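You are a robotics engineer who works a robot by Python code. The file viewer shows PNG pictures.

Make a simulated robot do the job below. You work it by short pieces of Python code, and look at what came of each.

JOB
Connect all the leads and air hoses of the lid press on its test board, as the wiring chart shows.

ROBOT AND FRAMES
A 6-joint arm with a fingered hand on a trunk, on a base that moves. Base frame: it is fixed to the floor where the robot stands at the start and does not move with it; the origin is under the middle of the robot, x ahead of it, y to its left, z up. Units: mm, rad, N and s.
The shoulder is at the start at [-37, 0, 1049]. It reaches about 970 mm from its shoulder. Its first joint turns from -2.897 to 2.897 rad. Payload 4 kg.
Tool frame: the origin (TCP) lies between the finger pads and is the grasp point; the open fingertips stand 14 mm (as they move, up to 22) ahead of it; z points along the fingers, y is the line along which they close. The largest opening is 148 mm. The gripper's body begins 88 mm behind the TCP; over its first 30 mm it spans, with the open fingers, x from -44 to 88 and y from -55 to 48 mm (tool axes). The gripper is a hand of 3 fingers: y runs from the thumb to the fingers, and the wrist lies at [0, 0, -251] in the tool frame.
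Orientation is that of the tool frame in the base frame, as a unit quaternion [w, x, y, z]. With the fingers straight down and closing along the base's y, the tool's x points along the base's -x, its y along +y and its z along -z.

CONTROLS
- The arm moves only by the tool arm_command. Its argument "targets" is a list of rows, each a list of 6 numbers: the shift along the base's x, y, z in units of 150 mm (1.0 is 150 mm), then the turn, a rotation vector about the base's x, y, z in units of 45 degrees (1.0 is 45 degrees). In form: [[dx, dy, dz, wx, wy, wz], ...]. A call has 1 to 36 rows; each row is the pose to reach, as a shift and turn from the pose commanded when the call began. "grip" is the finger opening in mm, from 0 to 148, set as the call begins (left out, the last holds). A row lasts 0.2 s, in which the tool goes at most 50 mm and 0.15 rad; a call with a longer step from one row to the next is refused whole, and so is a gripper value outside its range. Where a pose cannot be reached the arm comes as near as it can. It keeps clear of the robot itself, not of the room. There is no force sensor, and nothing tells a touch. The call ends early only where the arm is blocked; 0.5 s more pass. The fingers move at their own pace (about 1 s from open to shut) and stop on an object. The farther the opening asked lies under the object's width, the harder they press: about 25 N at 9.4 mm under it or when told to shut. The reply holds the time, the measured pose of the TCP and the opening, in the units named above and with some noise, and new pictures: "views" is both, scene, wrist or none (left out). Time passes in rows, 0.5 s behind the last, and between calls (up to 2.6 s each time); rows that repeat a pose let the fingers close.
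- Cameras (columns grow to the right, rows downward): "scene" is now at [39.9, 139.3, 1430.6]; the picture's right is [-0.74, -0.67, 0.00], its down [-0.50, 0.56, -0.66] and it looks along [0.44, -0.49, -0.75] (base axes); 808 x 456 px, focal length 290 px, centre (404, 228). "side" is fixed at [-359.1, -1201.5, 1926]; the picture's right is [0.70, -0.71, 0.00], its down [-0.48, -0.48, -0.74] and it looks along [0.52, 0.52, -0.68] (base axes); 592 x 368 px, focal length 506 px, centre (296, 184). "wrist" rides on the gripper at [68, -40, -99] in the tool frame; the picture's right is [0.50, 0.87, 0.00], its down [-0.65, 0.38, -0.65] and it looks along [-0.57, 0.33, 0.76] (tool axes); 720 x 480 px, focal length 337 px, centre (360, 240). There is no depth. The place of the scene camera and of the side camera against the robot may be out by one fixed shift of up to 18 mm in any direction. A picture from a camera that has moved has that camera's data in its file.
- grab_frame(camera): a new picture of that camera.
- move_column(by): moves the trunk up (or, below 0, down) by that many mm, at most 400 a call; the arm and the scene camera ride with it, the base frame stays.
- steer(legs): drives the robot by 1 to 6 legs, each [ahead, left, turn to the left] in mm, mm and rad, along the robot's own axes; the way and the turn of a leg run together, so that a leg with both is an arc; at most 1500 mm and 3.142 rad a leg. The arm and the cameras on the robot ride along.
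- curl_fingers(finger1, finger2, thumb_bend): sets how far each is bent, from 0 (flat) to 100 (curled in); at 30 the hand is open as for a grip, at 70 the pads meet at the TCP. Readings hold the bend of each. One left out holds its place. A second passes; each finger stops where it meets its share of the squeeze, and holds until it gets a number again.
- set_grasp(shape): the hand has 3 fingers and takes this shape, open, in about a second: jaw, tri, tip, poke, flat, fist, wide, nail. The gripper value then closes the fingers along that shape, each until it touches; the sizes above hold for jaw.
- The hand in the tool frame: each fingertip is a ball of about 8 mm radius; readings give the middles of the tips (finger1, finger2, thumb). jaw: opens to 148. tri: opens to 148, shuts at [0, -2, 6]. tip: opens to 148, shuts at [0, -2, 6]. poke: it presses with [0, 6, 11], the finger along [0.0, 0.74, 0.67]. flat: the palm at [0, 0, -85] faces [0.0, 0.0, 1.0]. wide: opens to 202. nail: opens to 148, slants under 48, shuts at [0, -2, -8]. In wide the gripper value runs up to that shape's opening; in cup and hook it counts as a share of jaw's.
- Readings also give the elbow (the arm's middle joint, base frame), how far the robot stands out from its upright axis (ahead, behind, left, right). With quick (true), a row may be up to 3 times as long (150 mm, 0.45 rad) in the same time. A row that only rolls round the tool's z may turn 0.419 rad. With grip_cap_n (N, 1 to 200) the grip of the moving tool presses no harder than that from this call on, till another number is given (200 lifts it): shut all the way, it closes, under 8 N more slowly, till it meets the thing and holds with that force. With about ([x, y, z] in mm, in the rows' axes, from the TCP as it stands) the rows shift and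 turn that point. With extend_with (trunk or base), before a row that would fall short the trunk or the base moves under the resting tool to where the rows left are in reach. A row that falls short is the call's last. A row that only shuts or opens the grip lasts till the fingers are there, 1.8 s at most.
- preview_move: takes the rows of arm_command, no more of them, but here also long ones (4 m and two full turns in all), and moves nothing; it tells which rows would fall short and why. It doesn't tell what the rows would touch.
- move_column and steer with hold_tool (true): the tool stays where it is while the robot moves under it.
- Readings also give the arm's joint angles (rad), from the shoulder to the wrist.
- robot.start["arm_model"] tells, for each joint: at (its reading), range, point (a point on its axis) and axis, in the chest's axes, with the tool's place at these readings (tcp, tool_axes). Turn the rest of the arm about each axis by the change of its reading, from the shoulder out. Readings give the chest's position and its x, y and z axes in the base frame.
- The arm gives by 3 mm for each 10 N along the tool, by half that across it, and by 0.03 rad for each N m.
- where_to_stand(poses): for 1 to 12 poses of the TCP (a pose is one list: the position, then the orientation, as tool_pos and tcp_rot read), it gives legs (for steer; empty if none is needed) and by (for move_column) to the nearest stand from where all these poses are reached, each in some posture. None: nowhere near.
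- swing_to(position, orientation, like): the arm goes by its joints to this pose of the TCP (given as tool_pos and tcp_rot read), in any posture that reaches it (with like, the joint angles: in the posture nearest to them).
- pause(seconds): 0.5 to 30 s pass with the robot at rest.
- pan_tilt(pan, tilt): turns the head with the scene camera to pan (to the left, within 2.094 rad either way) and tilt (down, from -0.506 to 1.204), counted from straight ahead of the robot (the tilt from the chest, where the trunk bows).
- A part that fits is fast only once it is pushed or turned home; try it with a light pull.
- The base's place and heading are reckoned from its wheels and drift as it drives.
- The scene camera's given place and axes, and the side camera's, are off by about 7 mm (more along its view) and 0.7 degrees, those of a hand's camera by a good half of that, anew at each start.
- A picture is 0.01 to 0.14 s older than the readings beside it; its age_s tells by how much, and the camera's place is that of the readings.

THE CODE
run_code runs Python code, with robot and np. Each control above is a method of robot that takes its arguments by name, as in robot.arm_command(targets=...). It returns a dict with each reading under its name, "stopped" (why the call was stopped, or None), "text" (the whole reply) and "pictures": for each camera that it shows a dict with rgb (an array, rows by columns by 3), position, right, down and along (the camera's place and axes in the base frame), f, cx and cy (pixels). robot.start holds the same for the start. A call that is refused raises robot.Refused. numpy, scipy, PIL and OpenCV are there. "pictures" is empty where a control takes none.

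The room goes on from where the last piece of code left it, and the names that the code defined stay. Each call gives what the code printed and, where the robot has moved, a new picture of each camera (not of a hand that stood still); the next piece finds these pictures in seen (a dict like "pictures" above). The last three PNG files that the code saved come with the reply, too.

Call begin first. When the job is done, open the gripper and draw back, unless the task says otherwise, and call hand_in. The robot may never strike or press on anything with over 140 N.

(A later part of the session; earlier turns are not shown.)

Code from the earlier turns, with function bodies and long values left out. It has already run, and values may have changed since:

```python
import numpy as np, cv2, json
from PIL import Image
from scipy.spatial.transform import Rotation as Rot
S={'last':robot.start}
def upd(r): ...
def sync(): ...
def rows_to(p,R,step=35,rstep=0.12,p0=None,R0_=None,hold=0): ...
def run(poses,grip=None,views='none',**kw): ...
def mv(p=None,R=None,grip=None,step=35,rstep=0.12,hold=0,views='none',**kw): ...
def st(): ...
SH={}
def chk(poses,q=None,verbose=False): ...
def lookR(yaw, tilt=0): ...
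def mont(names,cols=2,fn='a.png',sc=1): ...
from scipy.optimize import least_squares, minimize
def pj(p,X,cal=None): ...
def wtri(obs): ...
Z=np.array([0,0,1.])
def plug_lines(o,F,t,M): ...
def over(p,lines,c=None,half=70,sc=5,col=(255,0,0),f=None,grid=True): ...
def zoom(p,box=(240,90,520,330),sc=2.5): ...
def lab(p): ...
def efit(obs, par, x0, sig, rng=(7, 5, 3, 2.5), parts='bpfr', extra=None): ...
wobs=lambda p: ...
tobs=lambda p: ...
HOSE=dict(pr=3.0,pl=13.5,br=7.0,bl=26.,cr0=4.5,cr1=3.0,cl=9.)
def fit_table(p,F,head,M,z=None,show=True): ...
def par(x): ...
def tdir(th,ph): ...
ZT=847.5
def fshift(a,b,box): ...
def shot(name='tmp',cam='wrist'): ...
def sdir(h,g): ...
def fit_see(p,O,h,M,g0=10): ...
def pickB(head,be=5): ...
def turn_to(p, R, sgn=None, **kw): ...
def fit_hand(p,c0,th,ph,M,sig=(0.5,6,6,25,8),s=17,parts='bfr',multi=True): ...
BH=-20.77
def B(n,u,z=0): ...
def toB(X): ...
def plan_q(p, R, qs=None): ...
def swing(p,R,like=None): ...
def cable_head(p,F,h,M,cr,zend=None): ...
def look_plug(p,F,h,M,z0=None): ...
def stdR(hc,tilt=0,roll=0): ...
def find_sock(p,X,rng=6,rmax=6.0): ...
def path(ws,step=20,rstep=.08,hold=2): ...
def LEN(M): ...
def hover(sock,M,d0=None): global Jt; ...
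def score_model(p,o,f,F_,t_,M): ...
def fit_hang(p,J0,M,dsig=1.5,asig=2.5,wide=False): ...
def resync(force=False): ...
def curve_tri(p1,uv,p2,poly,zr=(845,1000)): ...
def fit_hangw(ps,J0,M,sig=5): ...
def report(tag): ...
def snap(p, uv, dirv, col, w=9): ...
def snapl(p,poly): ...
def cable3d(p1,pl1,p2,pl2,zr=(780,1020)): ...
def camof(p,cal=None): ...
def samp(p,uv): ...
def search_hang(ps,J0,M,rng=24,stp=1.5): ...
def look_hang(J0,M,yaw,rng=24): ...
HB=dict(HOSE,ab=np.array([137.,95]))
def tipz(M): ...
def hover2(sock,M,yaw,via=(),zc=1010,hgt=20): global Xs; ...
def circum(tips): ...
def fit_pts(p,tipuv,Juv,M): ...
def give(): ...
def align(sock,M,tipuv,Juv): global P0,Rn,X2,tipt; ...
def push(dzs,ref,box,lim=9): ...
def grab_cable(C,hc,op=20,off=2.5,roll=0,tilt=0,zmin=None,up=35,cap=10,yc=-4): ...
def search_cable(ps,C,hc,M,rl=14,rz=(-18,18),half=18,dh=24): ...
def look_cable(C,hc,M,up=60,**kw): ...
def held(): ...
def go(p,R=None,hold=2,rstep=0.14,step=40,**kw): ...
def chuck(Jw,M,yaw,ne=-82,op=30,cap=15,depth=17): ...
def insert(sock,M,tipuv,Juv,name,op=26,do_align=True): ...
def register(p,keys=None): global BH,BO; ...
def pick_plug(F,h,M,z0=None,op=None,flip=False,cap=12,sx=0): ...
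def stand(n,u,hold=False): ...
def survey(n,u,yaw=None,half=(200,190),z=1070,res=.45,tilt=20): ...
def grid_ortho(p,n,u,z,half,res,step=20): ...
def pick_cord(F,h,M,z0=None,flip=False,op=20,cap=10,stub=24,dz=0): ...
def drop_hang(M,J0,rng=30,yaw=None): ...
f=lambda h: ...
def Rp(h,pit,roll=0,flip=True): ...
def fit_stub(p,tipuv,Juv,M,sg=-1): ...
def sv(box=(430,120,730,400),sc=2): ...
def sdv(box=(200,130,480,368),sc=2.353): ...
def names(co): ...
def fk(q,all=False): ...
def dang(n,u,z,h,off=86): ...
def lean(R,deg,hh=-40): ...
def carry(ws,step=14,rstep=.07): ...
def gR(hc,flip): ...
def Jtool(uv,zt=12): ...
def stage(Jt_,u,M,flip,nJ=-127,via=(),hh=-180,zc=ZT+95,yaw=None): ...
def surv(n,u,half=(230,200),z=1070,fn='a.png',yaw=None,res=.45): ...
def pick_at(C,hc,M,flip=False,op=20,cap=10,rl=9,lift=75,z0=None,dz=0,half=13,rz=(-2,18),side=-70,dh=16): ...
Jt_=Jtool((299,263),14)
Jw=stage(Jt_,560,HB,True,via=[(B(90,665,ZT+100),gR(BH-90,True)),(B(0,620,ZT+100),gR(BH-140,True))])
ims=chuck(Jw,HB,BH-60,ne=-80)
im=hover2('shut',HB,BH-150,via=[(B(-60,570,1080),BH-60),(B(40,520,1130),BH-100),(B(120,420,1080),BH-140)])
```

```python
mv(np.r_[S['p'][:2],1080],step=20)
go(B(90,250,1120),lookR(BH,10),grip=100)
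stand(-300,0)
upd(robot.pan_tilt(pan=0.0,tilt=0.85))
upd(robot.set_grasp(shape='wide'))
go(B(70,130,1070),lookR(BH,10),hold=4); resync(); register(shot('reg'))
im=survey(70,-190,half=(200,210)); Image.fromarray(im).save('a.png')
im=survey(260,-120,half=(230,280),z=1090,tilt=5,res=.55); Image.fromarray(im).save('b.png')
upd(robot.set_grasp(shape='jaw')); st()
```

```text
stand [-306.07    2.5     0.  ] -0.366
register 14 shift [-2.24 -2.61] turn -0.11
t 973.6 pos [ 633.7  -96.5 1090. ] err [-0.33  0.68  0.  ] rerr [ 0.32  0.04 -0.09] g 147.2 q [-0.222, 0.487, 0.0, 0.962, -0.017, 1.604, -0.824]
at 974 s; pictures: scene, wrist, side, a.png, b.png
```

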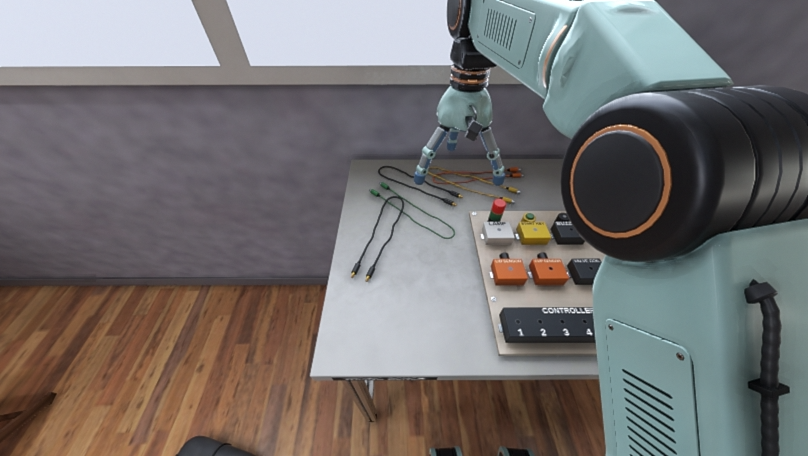

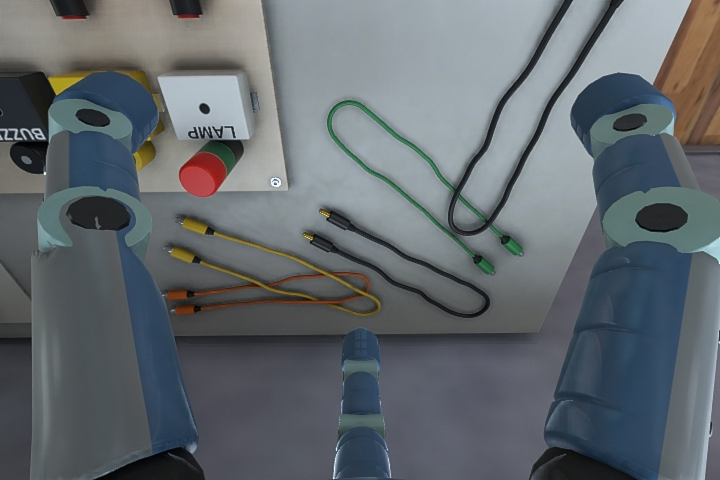

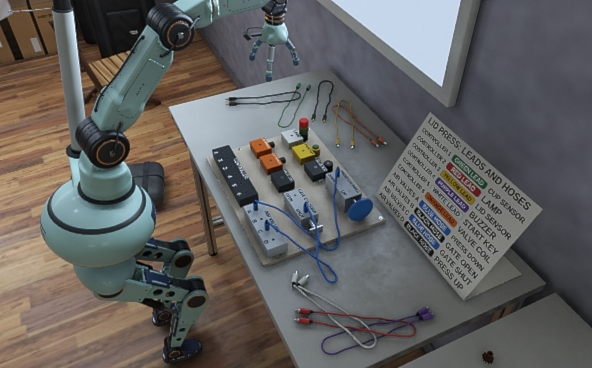

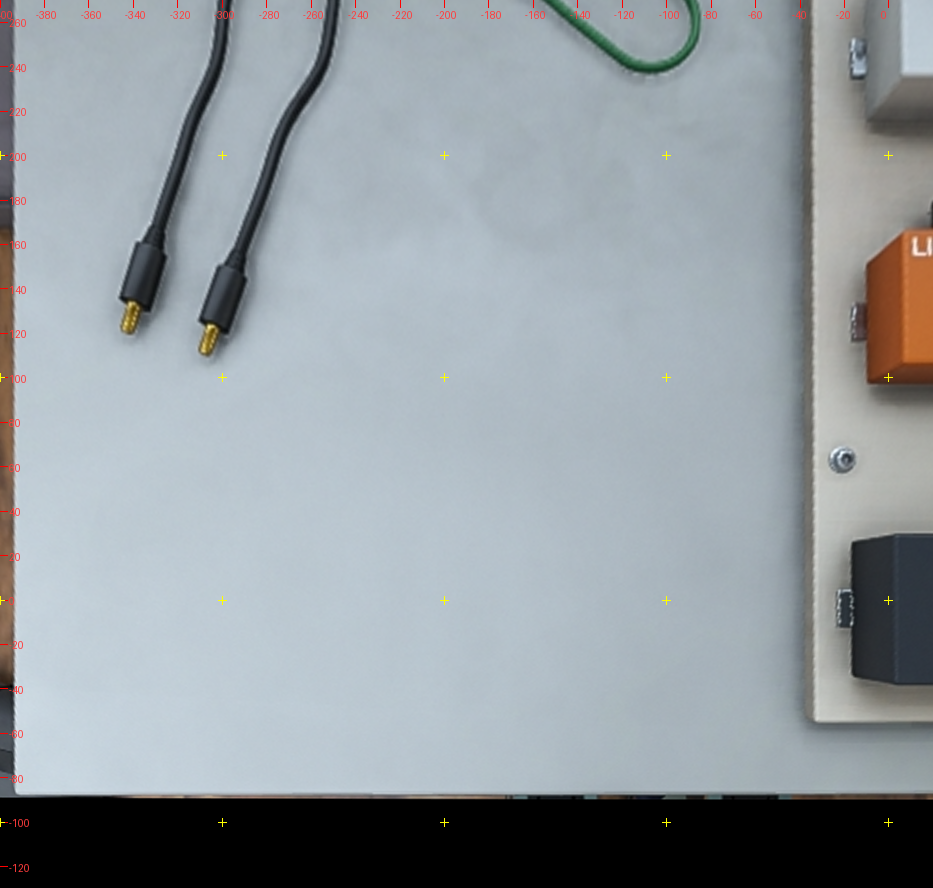

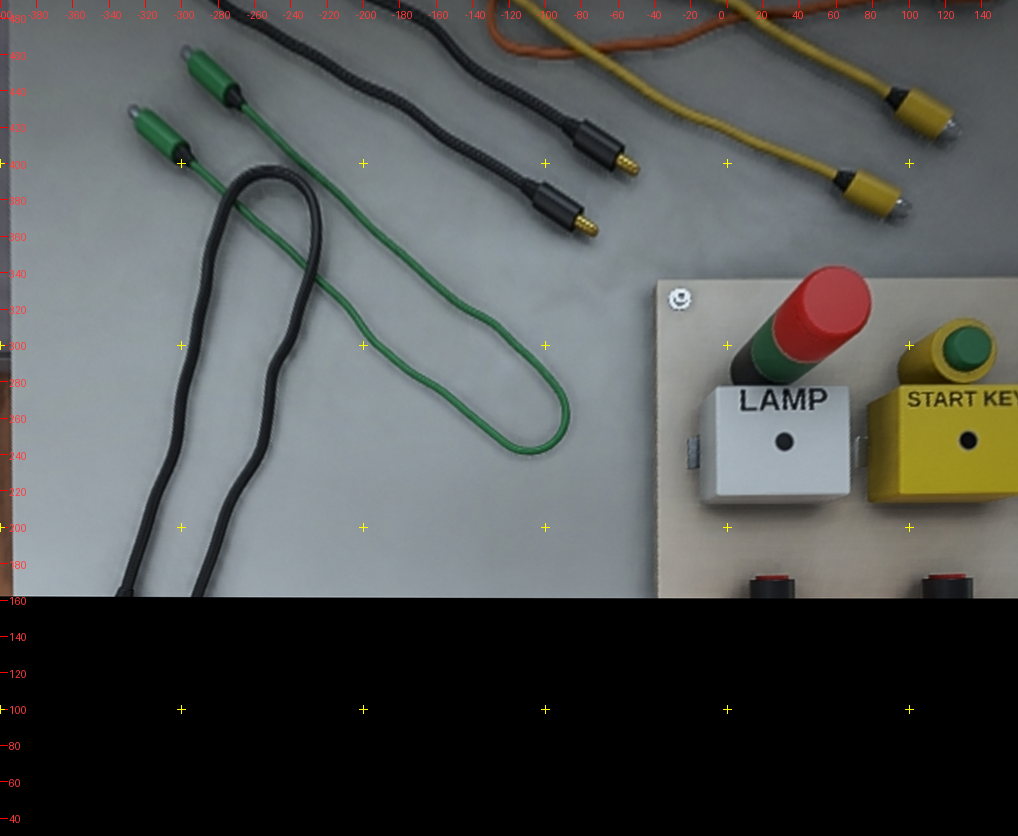

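```python
HK=dict(HOSE); HK['ab']=np.array([128.,126.])
go(B(70,0,1100),lookR(BH,10),grip=100)
stand(-300,125)
upd(robot.pan_tilt(pan=0.15,tilt=0.85))
upd(robot.set_grasp(shape='wide'))
go(B(70,130,1070),lookR(BH,10),hold=4); resync(); register(shot('reg'))
upd(robot.set_grasp(shape='jaw'))
go(B(150,-200,1030),gR(BH+160,True),grip=100)
hc=pick_at(B(197,-277),BH+160,HK,flip=True); st()
```

```text
stand [-296.02  122.51    0.  ] -0.365
register 14 shift [-1.56  2.93] turn 0.26
cable [ 198.37 -280.76  851.  ] head-BH 160 slope -10 score 57
[[5.2, 5.0, 5.4], [-4.9, 6.7, 5.9], [0.6, -6.8, 7.0]]
tip radii [6.06 6.79 6.83]
Traceback (most recent call last):
  File "code122", line 9, in <module>
    hc=pick_at(B(197,-277),BH+160,HK,flip=True); st()
  File "code117", line 13, in pick_at
    if not ok: raise Exception('not held')
               ^^^^^^^^^^^^^^^^^^^^^^^^^^^
Exception: not held
at 1014 s; pictures: scene, wrist, side, b.png
```

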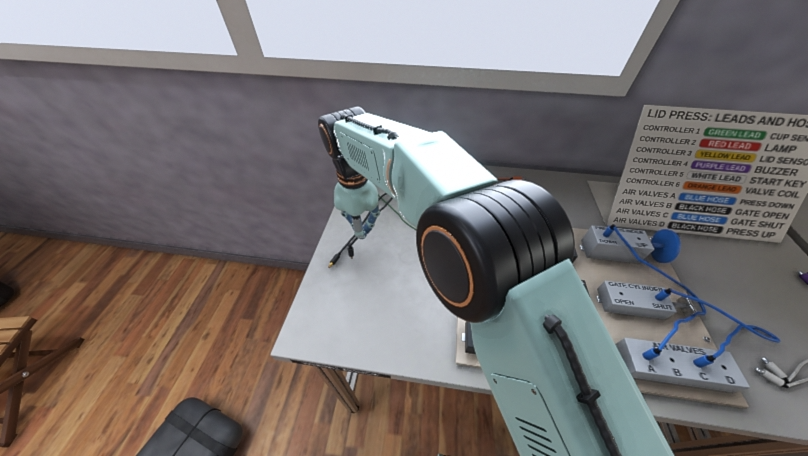

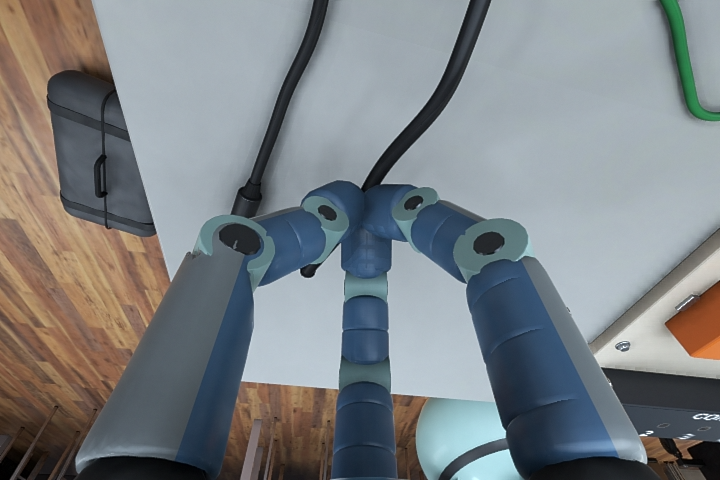

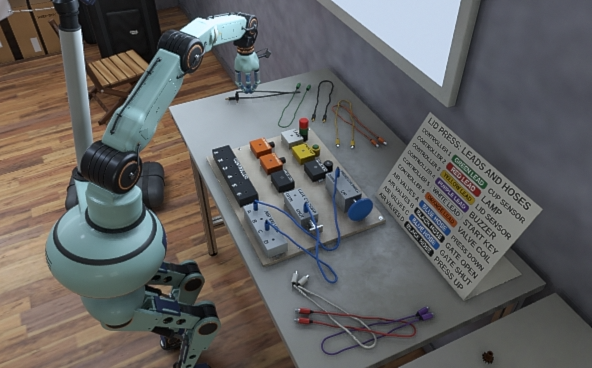

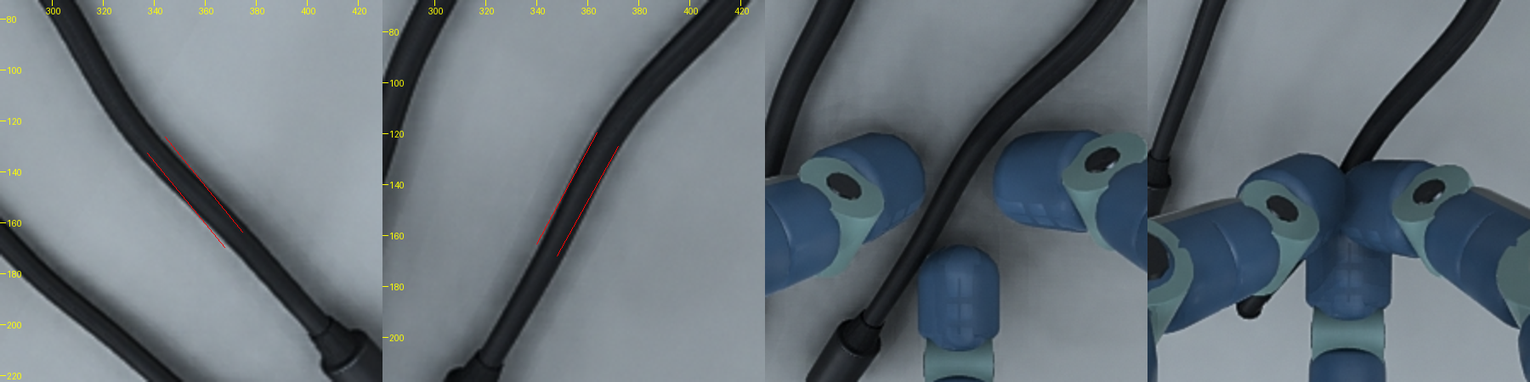

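```python
def carry(ws,step=14,rstep=.07,check=False):
    run(path(ws,step=step,rstep=rstep,hold=3)); ok=held(); resync()
    if check and not ok: raise Exception('lost')
def edge_n(p,u,n0=-84):
    # front edge of the table top, from a picture taken above the table side of it or beyond it
    ns=np.arange(n0-12,n0+12,.25); us=np.r_[np.arange(u-45,u-14,2.),np.arange(u+15,u+46,2.)]
    X=np.array([[B(n,uu,ZT) for uu in us] for n in ns]); v=np.median(samp(p,pj(p,X)),1)
    g=np.linalg.norm(v[6:]-v[:-6],axis=1); return ns[3+g.argmax()],g.max()
def stage(Jt_,u,M,flip,nJ=-127,via=(),hh=-180,zc=ZT+80,yaw=None,step=10):
    R=gR(BH+hh,flip); G=B(nJ,u,0)-R@np.r_[Jt_[:2],0]
    carry(list(via)+[(np.r_[G[:2],zc],R)],step=step); mv(hold=3); a=zoom(shot('st1'),(240,130,480,370),1.5)
    mv(np.r_[G[:2],ZT+20],step=7,hold=2); b=zoom(shot('st0'),(240,130,480,370),1.5); mont([a,b],2,'b.png')
    Jw=drop_hang(M,B(nJ+4,u,ZT-8),yaw=yaw); print('edge',edge_n(SH['oh1'],toB(Jw)[1])); return Jw
Jt_=Jtool((307,272),16); print(Jt_)
Jw=stage(Jt_,-190,HK,True,nJ=-136,via=[(B(60,-230,ZT+80),gR(BH+175,True))])
```

```text
[-46.43  -4.37  16.  ]
tip radii [7.36 6.79 6.83]
resync [ 43.47 -19.4   19.8 ] [  10.06   -1.19 -114.37]
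resync [ 32.25 -14.95  24.9 ] [ -2.77  -2.06 -54.72]
J [310.35  95.47 832.35] B [-137.23 -182.41  832.35] lean [0.79 0.44] score [np.float32(23.7), np.float32(23.1)]
edge (np.float64(-85.25), np.float32(85.2899))
at 1035 s; pictures: scene, wrist, side, b.png, a.png
```

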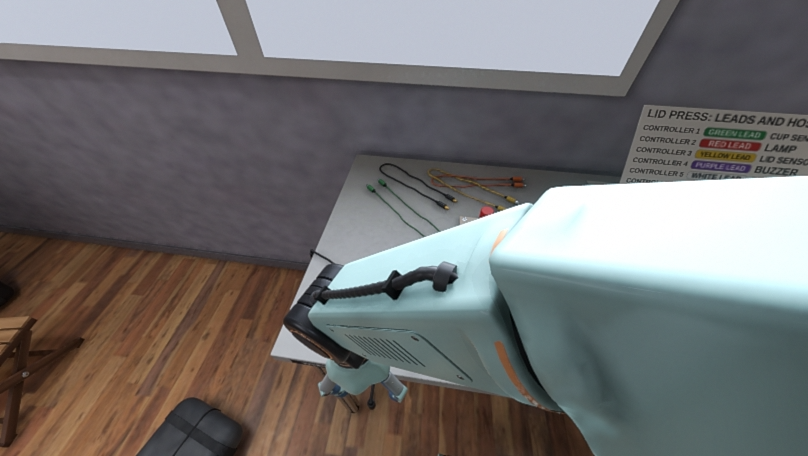

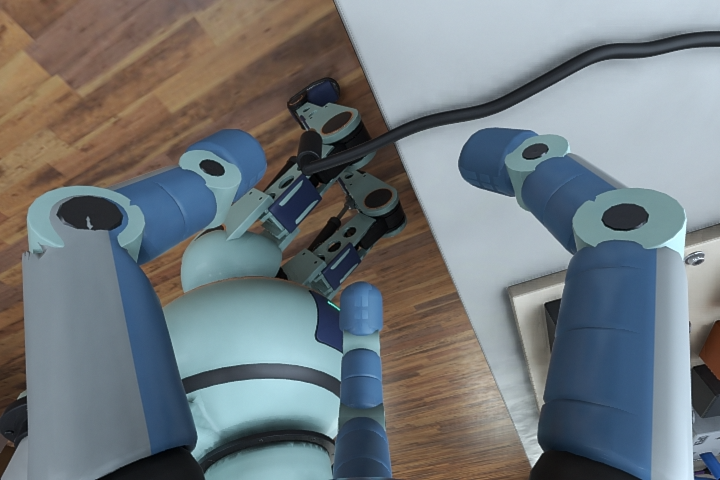

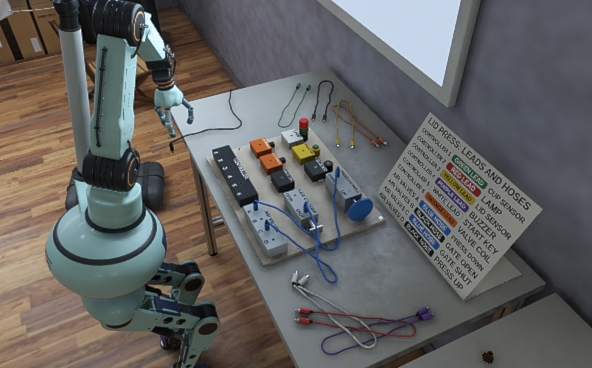

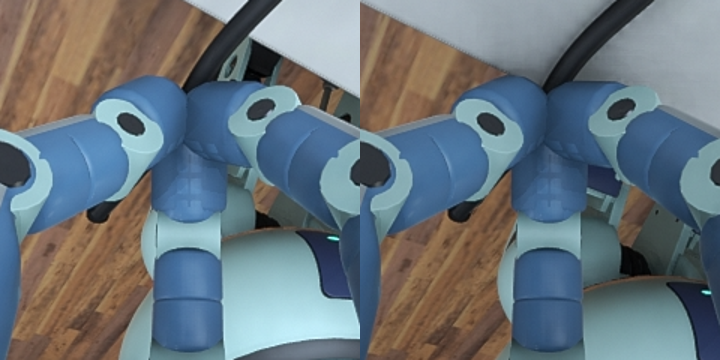

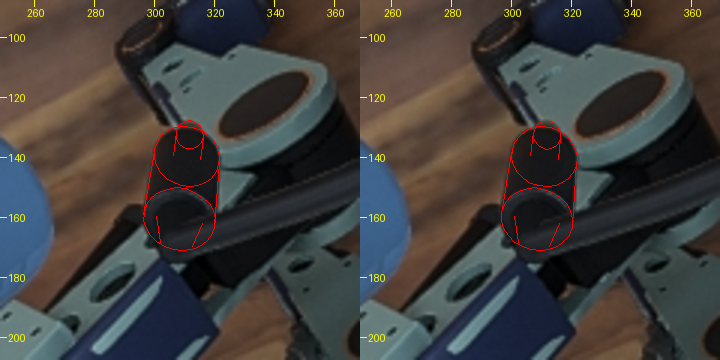

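```python
print(S['last']['text'][:1500]); st()
print(toB(S['p']), np.degrees(np.arctan2(*(S['R']@lookR(BH,0).T)[[1,0],0])))
R=lookR(BH-60,0); P_=B(-140,-185,885)
ps=rows_to(P_,R,step=40,rstep=.14); print(chk(ps))
rows=[np.r_[(p_-S['p'])/150,Rot.from_matrix(R_@S['R'].T).as_rotvec()/(np.pi/4)].tolist() for p_,R_ in ps]
print(robot.preview_move(targets=rows)['text'])
```

```text
clock: 1035.2
tool_pos: [342.7, 88.6, 909.4]
tcp_rot: [0.029, 0.992, 0.126, 0.001]
grip_width: 78.8
shape: jaw
bend: [49.0, 49.0, 49.0]
fingertips: [[40.9, 22.4, 5.8], [-40.9, 23.6, 5.5], [0.3, -48.7, 5.9]]
joint angles: [-1.021, 0.182, 0.0, 2.152, -0.3, 0.763, 2.19]
elbow: [159.6, -80.7, 1392.4]
out of reach, approached as far as the arm can: row 1 (row 1: the arm would meet the robot's body; short by 6.0 mm and 0.14 rad)
joints allow a turn about the tool's z of: [0.698, -5.061]
trunk travel left (down, up): [-200.0, 117.0]
robot x, y, heading: [55.9, -134.8, -0.365]
stands out: [270.0, 309.0, 419.0, 260.0]
chest position: [-10.1, -111.6, 1055.3]
chest axes: [[0.919, -0.3514, -0.1789], [0.3571, 0.9341, 0.0], [0.1671, -0.0639, 0.9839]]
head pan, tilt: [0.15, 0.848]
t 1035.2 pos [342.7  88.6 909.4] err [0. 0. 0.] rerr [0. 0. 0.] g 78.8 q [-1.021, 0.182, 0.0, 2.152, -0.3, 0.763, 2.19]
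[-104.55 -187.47  909.4 ] -114.78085196583713
(np.float64(0.301148701396333), np.float64(0.13628629912028556), array([-1.06,  0.19,  0.  ,  2.26, -0.27,  0.62,  1.27]))
would fall short: row 1, 2, 3, 4, 5, 6, 7 (row 1: the arm would meet the robot's body; short by 6.0 mm and 0.14 rad; the last pose is in reach with the trunk moved by -50.0 mm; with extend_with the robot looks for a place from which the rows are in reach)
fingertips at the last pose, as now bent (base frame): [[346.0, 128.0, 880.0], [318.0, 51.0, 880.0], [265.0, 115.0, 880.0]]
at 1035 s; pictures: scene, wrist, side
```

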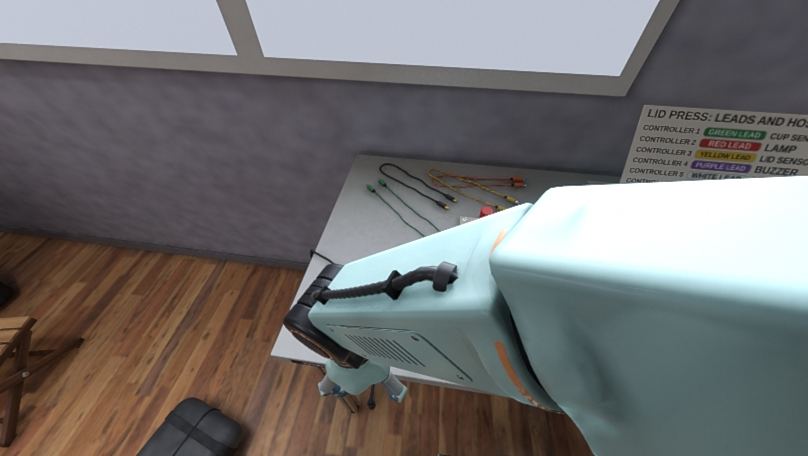

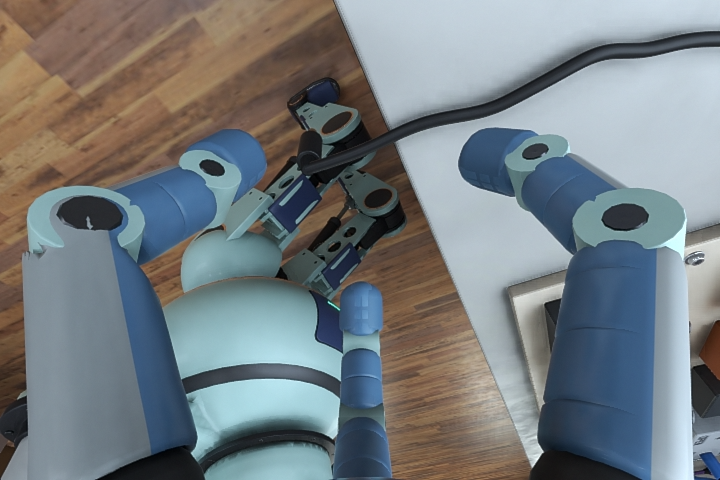

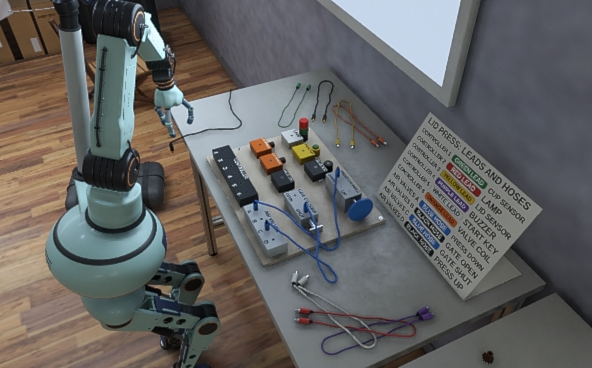

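```python
def run(poses,grip=None,views='none',**kw):
    for i in range(0,len(poses),36):
        ch=poses[i:i+36]
        rows=[np.r_[(p-S['p'])/150,Rot.from_matrix(R@S['R'].T).as_rotvec()/(np.pi/4)].tolist() for p,R in ch]
        a=dict(targets=rows,views=views if i+36>=len(poses) else 'none',**kw)
        if grip is not None and i==0: a['grip']=grip
        r=upd(robot.arm_command(**a))
        if r['stopped']:
            sync(); raise Exception('stopped: %s'%r['stopped'])
        if 'out of reach' in r['text']:
            sync(); raise Exception([l for l in r['text'].split('\n') if 'out of reach' in l][0])
        S['p'],S['R']=ch[-1]
    return r
mv(B(-40,-170,1010),step=20,hold=2)
stand(-320,60)
upd(robot.set_grasp(shape='wide'))
go(B(70,130,1070),lookR(BH,10),hold=4); resync(); register(shot('reg'))
upd(robot.set_grasp(shape='jaw'))
go(B(-90,-180,1000),lookR(BH,0),grip=80)
Jw,ims=look_hang(B(-135,-182,832),HK,BH-60); mont(ims); print(edge_n(SH['oh1'],-182)); st()
```

```text
stand [-325.91   62.88    0.  ] -0.364
register 14 shift [ 1.63 -0.17] turn -0.11
J [315.38  95.68 840.62] B [-134.86 -183.53  840.62] lean [ 1.49 -1.3 ] score [np.float32(10.1), np.float32(17.3)]
(np.float64(-93.75), np.float32(66.226906))
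t 1051.4 pos [305.9  97.6 877.6] err [-1.33  0.45  0.6 ] rerr [-0.19 -0.13 -0.04] g 79.5 q [-0.887, 0.105, 0.0, 2.384, -0.272, 0.553, 1.11]
at 1051 s; pictures: scene, wrist, side, a.png
```

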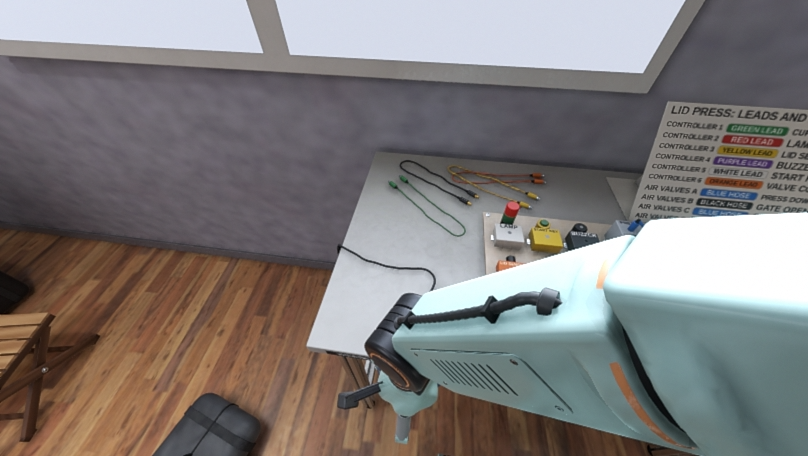

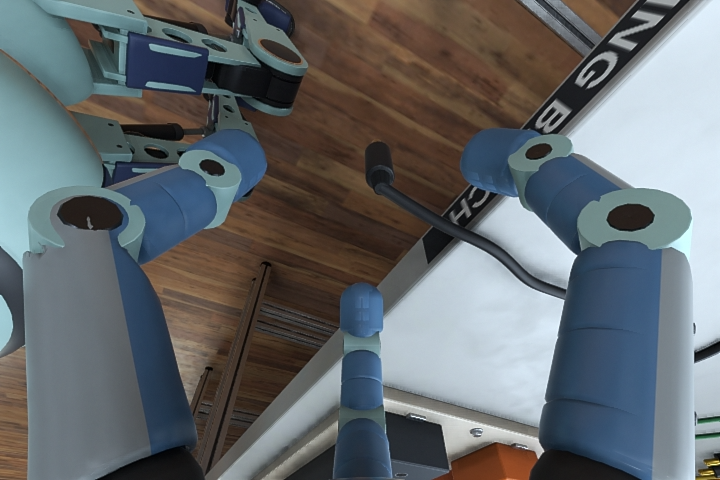

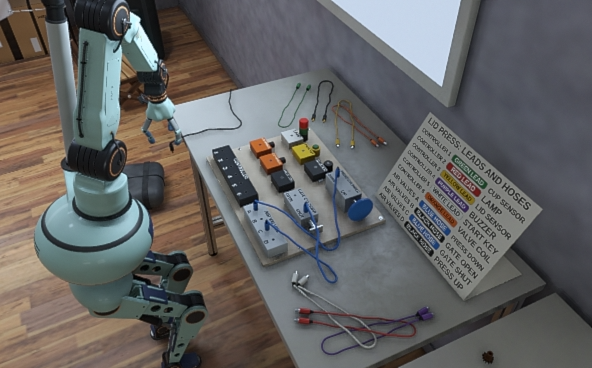

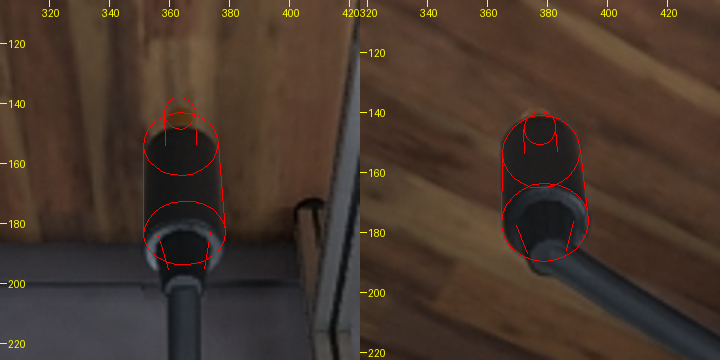

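```python
def hang_pts(Js,Ts,M):
    ps=[SH['oh1'],SH['oh2']]; L=M['bl']+M['cl']+M['pl']-M['pr']
    def res(x): return np.concatenate([np.r_[pj(p,x)-j,pj(p,x-Z*L)-t] for p,j,t in zip(ps,Js,Ts)])
    r=least_squares(res,wtri([(p,*j) for p,j in zip(ps,Js)])[0]); print(toB(r.x),r.fun.round(1))
    F_=r.x-Z*(M['bl']+M['cl'])
    return r.x,[over(p,plug_lines(camof(p)[0],F_,-Z,M),half=60,sc=3) for p in ps]
Jw,ims=hang_pts([(365,201),(379,188)],[(363,146),(376,144)],HK)
J2,ims2=fit_hangw([SH['oh1'],SH['oh2']],Jw,HK,sig=1.5)
mont(ims+ims2,2); print(edge_n(SH['oh2'],-182))
```

```text
[-134.99 -183.64  843.91] [ 0.9 -1.4  1.6 -1.7  0.9  2.  -0.1  1.5]
J [315.32  96.18 843.72] B [-135.09 -183.98  843.72] lean [ 1.31 -1.68] score [np.float32(14.2), np.float32(13.7)]
(np.float64(-86.25), np.float32(51.062996))
at 1051 s; pictures: a.png
```

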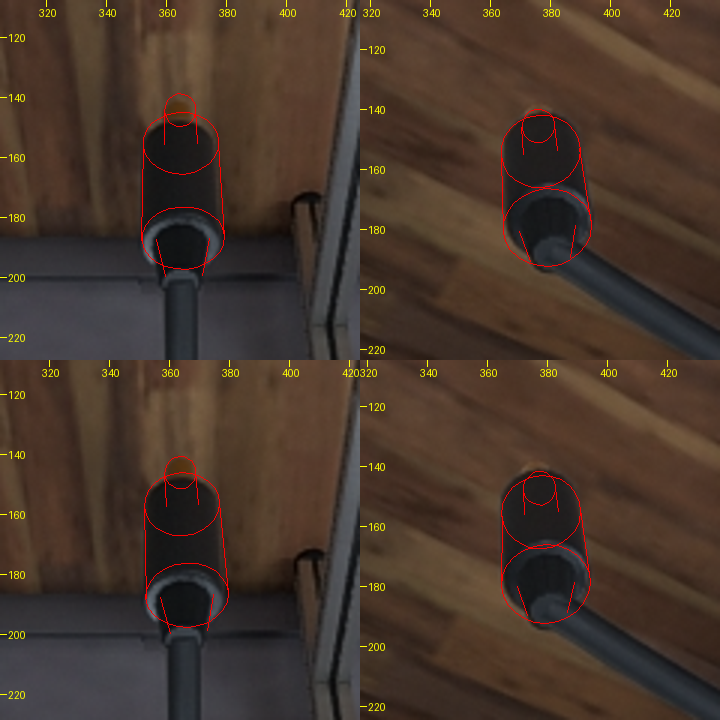

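```python
ims=chuck(Jw,HK,BH-60,ne=-86); mont(ims,2,'b.png')
im=hover2('up',HK,BH+30,via=[(B(-60,-100,1020),BH-40),(B(60,60,1050),BH),(B(190,240,1050),BH+30)],zc=1020); Image.fromarray(im).save('a.png')
```

```text
dist 49.0 need 31.2
[[10.4, 6.1, 4.9], [-9.8, 6.0, 5.2], [0.0, -12.2, 4.7]] 10.1 centre [ 0.33 -0.28]
Traceback (most recent call last):
  File "code127", line 2, in <module>
    im=hover2('up',HK,BH+30,via=[(B(-60,-100,1020),BH-40),(B(60,60,1050),BH),(B(190,240,1050),BH+30)],zc=1020); Image.fromarray(im).save('a.png')
  File "code61", line 8, in hover2
    run(path(ws,hold=4)); resync(); st(); print(S['last']['fingertips'])
        ~~~~^^^^^^^^^^^
  File "code35", line 21, in path
    if c[0]<0.02 or c[1]>0.45: raise Exception('bad path %s'%(c,))
                               ^^^^^^^^^^^^^^^^^^^^^^^^^^^^^^^^^^^
Exception: bad path (-9, np.float64(0.21327491016475247), array([ 0.47,  1.16,  0.  ,  0.01,  0.08,  1.82, -2.02]))
at 1061 s; pictures: scene, wrist, side, b.png
```

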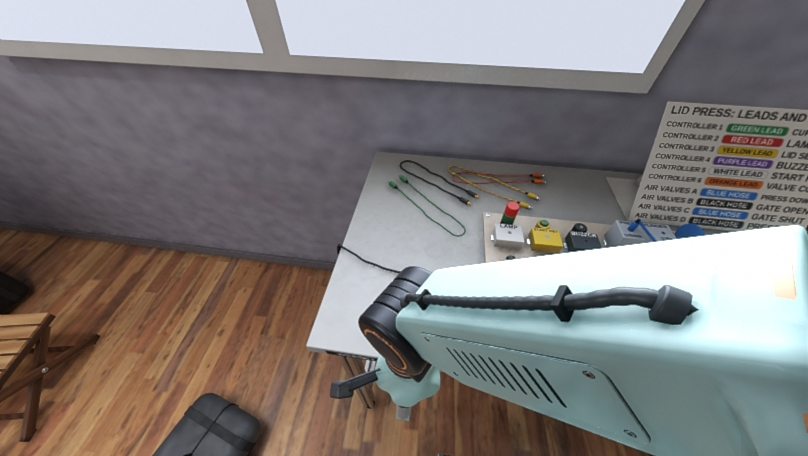

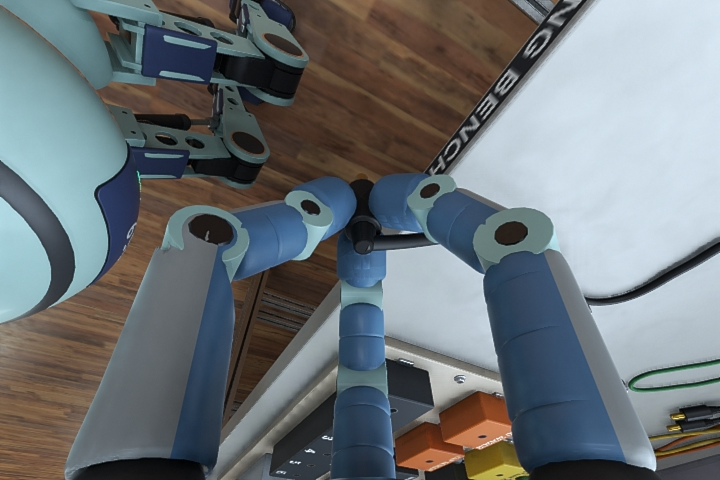

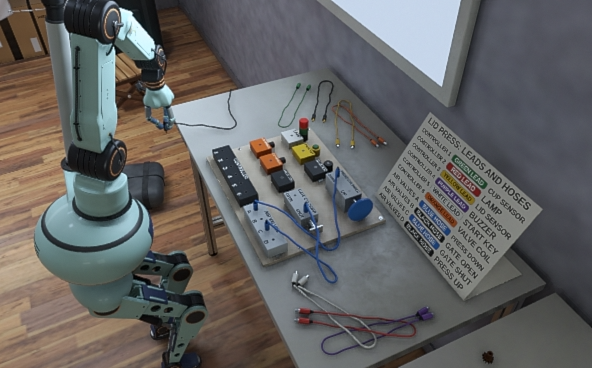

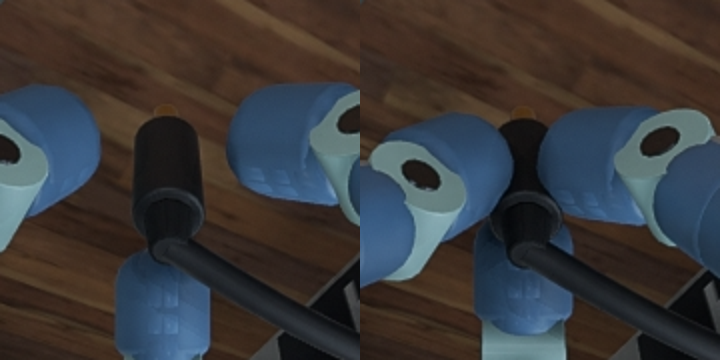

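```python
run(path([(np.r_[S['p'][:2],1020],S['R']),(B(-60,-100,1030),lookR(BH-40,0)),(B(80,30,1060),lookR(BH,0))],hold=3))
stand(-300,230); print(S['last']['fingertips'],toB(S['p']))
upd(robot.pan_tilt(pan=0.1,tilt=0.85))
im=hover2('up',HK,BH+30,via=[(B(190,270,1050),BH+30)],zc=1020); Image.fromarray(im).save('a.png')
```

```text
stand [-300.74  233.89    0.  ] -0.368
[[10.8, 4.9, 4.8], [-9.8, 6.0, 5.2], [0.0, -12.2, 4.7]] [ 107.78  196.17 1060.1 ]
t 1074.1 pos [ 494.9 -558.5  976.2] err [-0.42  0.96  0.  ] rerr [-0.34  0.06 -0.08] g 10.1 q [0.232, 0.552, 0.0, 1.175, 0.038, 1.237, -1.812]
[[10.8, 4.9, 4.8], [-9.8, 6.0, 5.2], [0.0, -12.2, 4.7]]
socket vs map [2.3 3.1 0. ] 21
at 1074 s; pictures: scene, wrist, side, a.png
```

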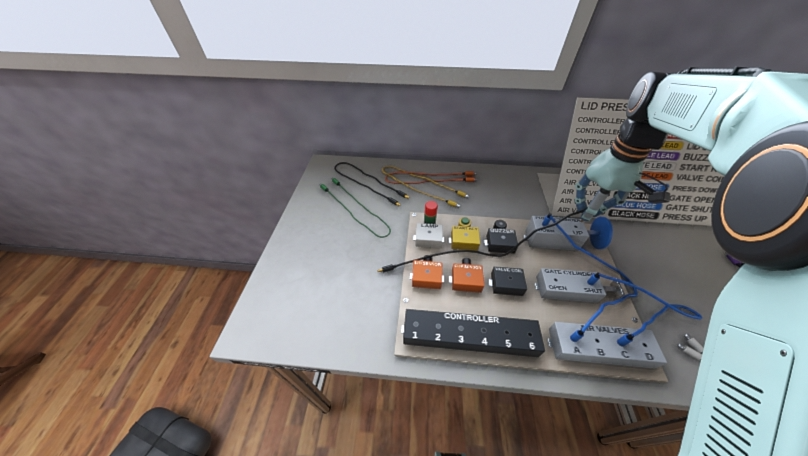

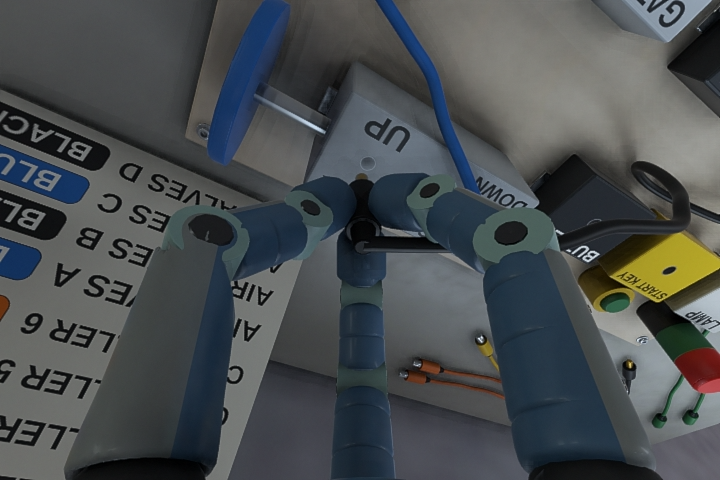

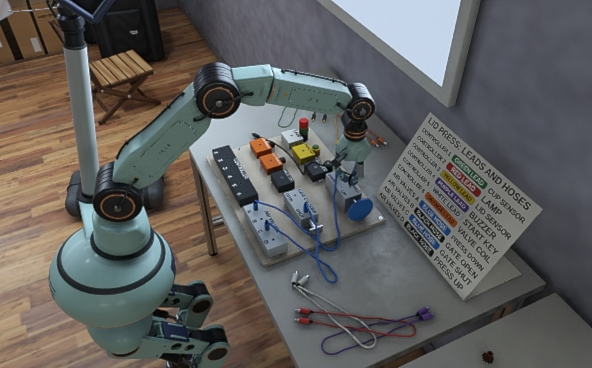

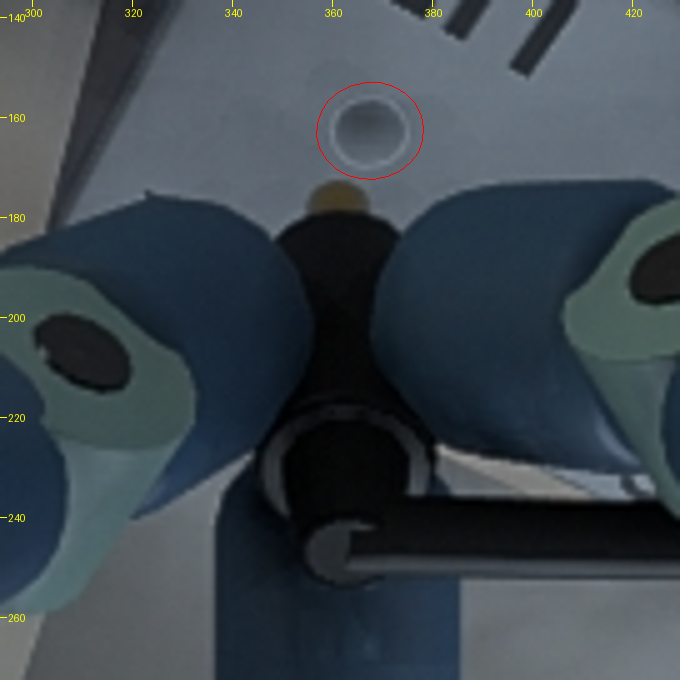

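```python
insert('up',HK,(361,178.5),(363.5,247),'black1')
```

```text
chuck [ 0.09 -0.53 19.22  1.25  0.73] c0 [ 0.19 -0.36] tip [ 0.5  -1.25 40.21] cost 0.0
again [0.1 0.3 0. ] 26
-1:-0.8/0.2 -4:-2.7/1.3 -7:-4.8/2.2 -10:-6.8/3.2 -13:-8.4/4.6 -16:-10.3/5.7 -18.5:-14.3/4.2 -21:-14.8/6.2 -23.5:-14.3/9.2 cone [-0.   3.9] centre [ 0.15 -0.34]
pull: give -0.9 cone [0.  0.8]
seated face vs socket [0.2  0.05 0.93]
{'A': 'blue1', 'down': 'blue1', 'C': 'blue2', 'shut': 'blue2', 'up': 'black1'}
at 1094 s; pictures: scene, wrist, side, a.png
```

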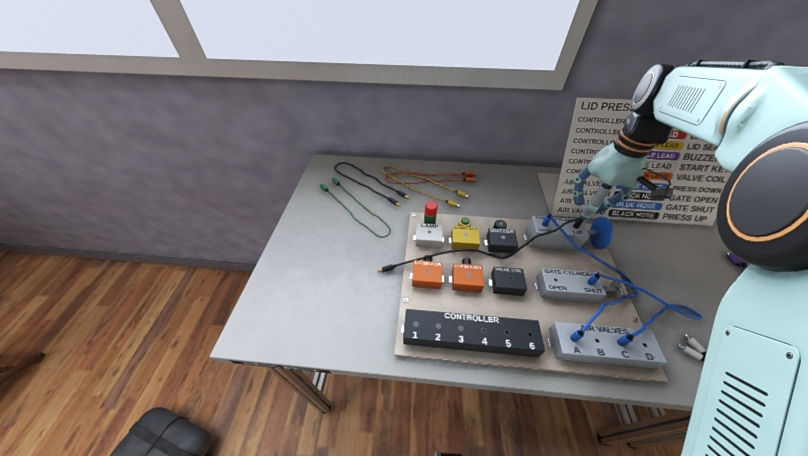

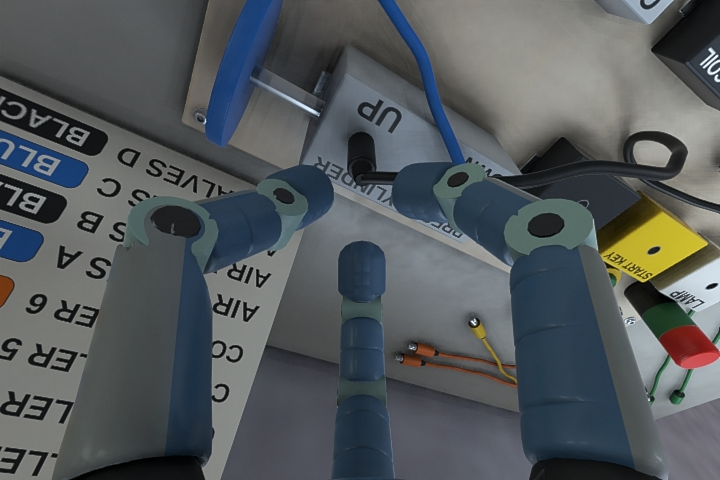

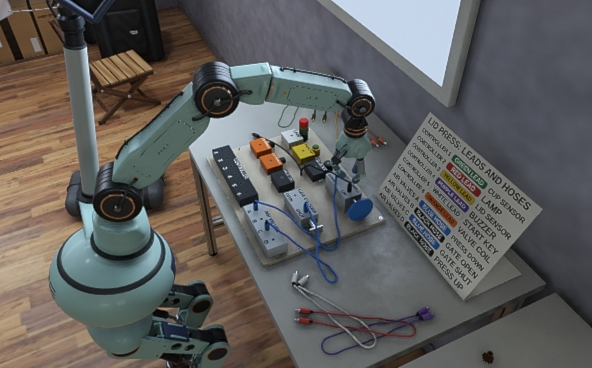

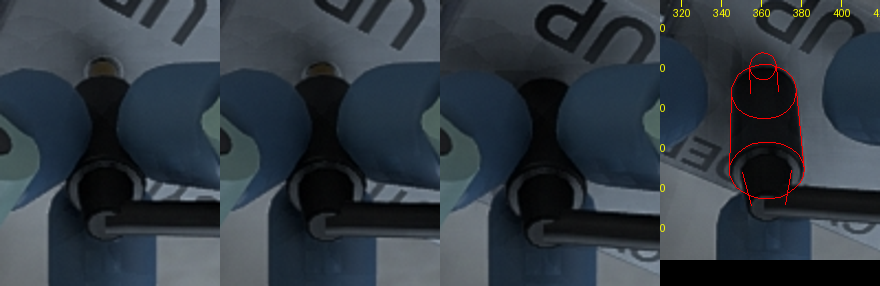

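```python
mv(np.r_[S['p'][:2],1060],step=20)
upd(robot.set_grasp(shape='wide'))
go(B(70,130,1070),lookR(BH,10),hold=4); resync(); register(shot('reg'))
im=survey(150,-40,half=(130,170),z=1030,res=.33); Image.fromarray(im).save('a.png')
upd(robot.set_grasp(shape='jaw')); st()
```

```text
register 13 shift [1.82 0.48] turn 0.08
t 1100.9 pos [ 501.7 -128.6 1029.4] err [-2.18  0.1  -0.6 ] rerr [-0.   -0.01  0.09] g 147.9 q [-0.503, 0.511, 0.0, 1.164, 0.082, 1.614, -0.55]
at 1101 s; pictures: scene, wrist, side, a.png
```

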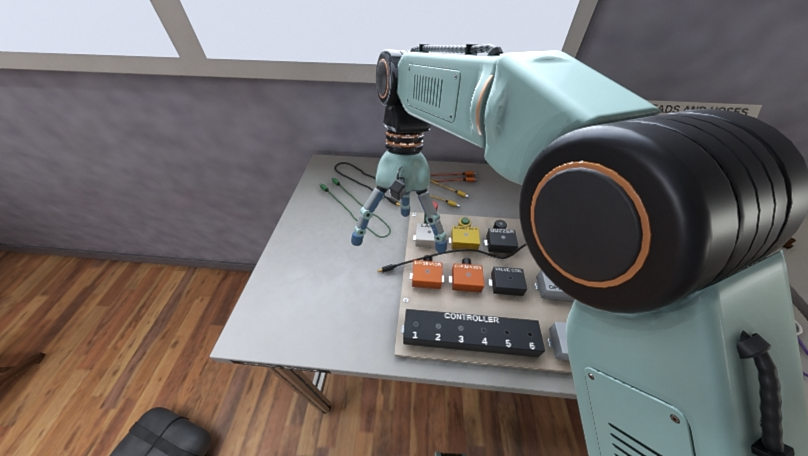

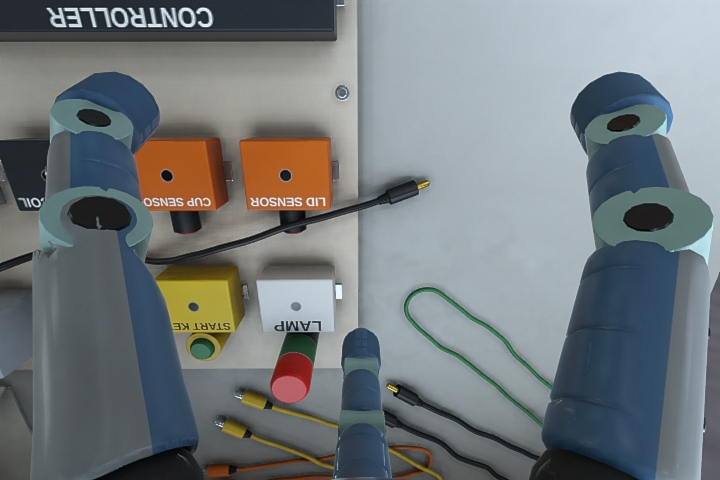

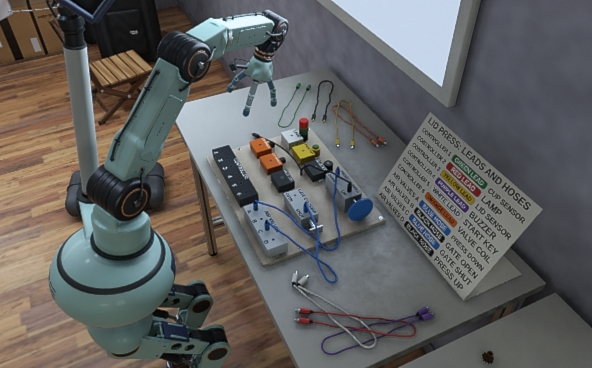

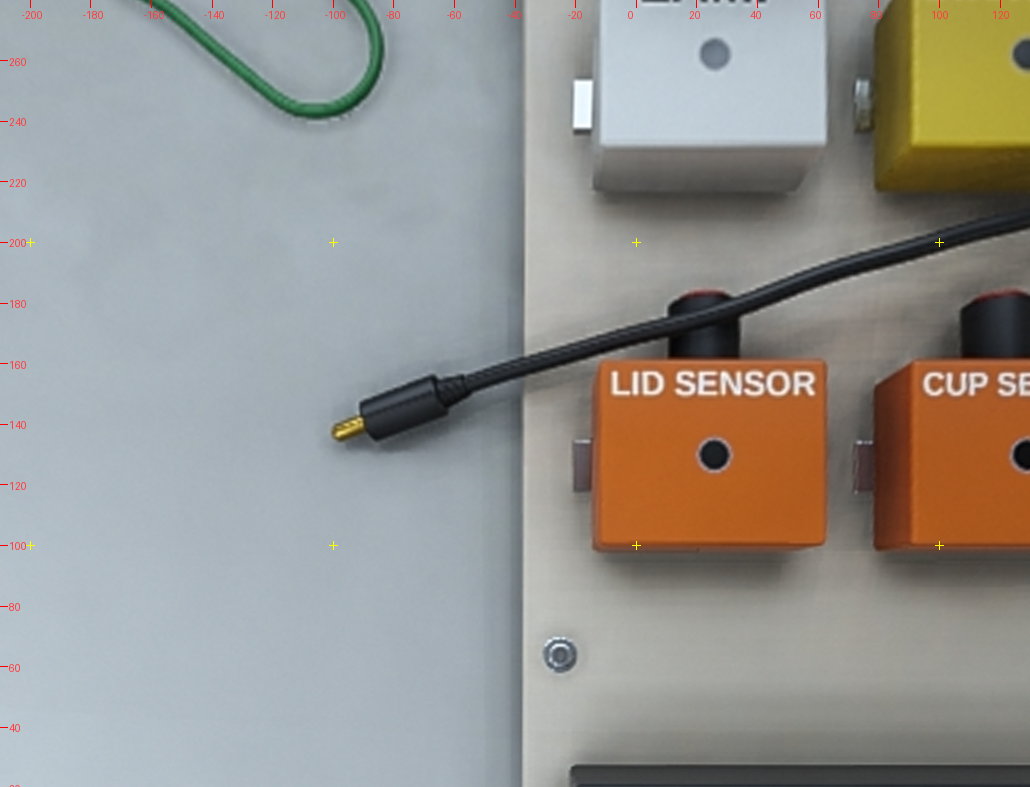

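```python
hc=pick_at(B(153,-38,872),BH+107,HK,flip=False,rz=(-14,14),half=12,side=70,lift=95); st()
```

```text
cable [152.04 -37.71 872.  ] head-BH 99 slope 20 score 60
[[6.3, 6.8, 6.7], [-8.1, 3.4, 6.5], [0.2, -10.5, 6.8]]
tip radii [ 6.98  8.9  10.5 ]
t 1115.0 pos [ 535.6 -143.8  956.8] err [-1.33 -0.75 -0.2 ] rerr [-0.18 -0.14 -0.11] g 0.0 q [-0.536, 0.431, 0.0, 1.482, -0.108, 1.077, 0.421]
at 1116 s; pictures: scene, wrist, side, b.png
```

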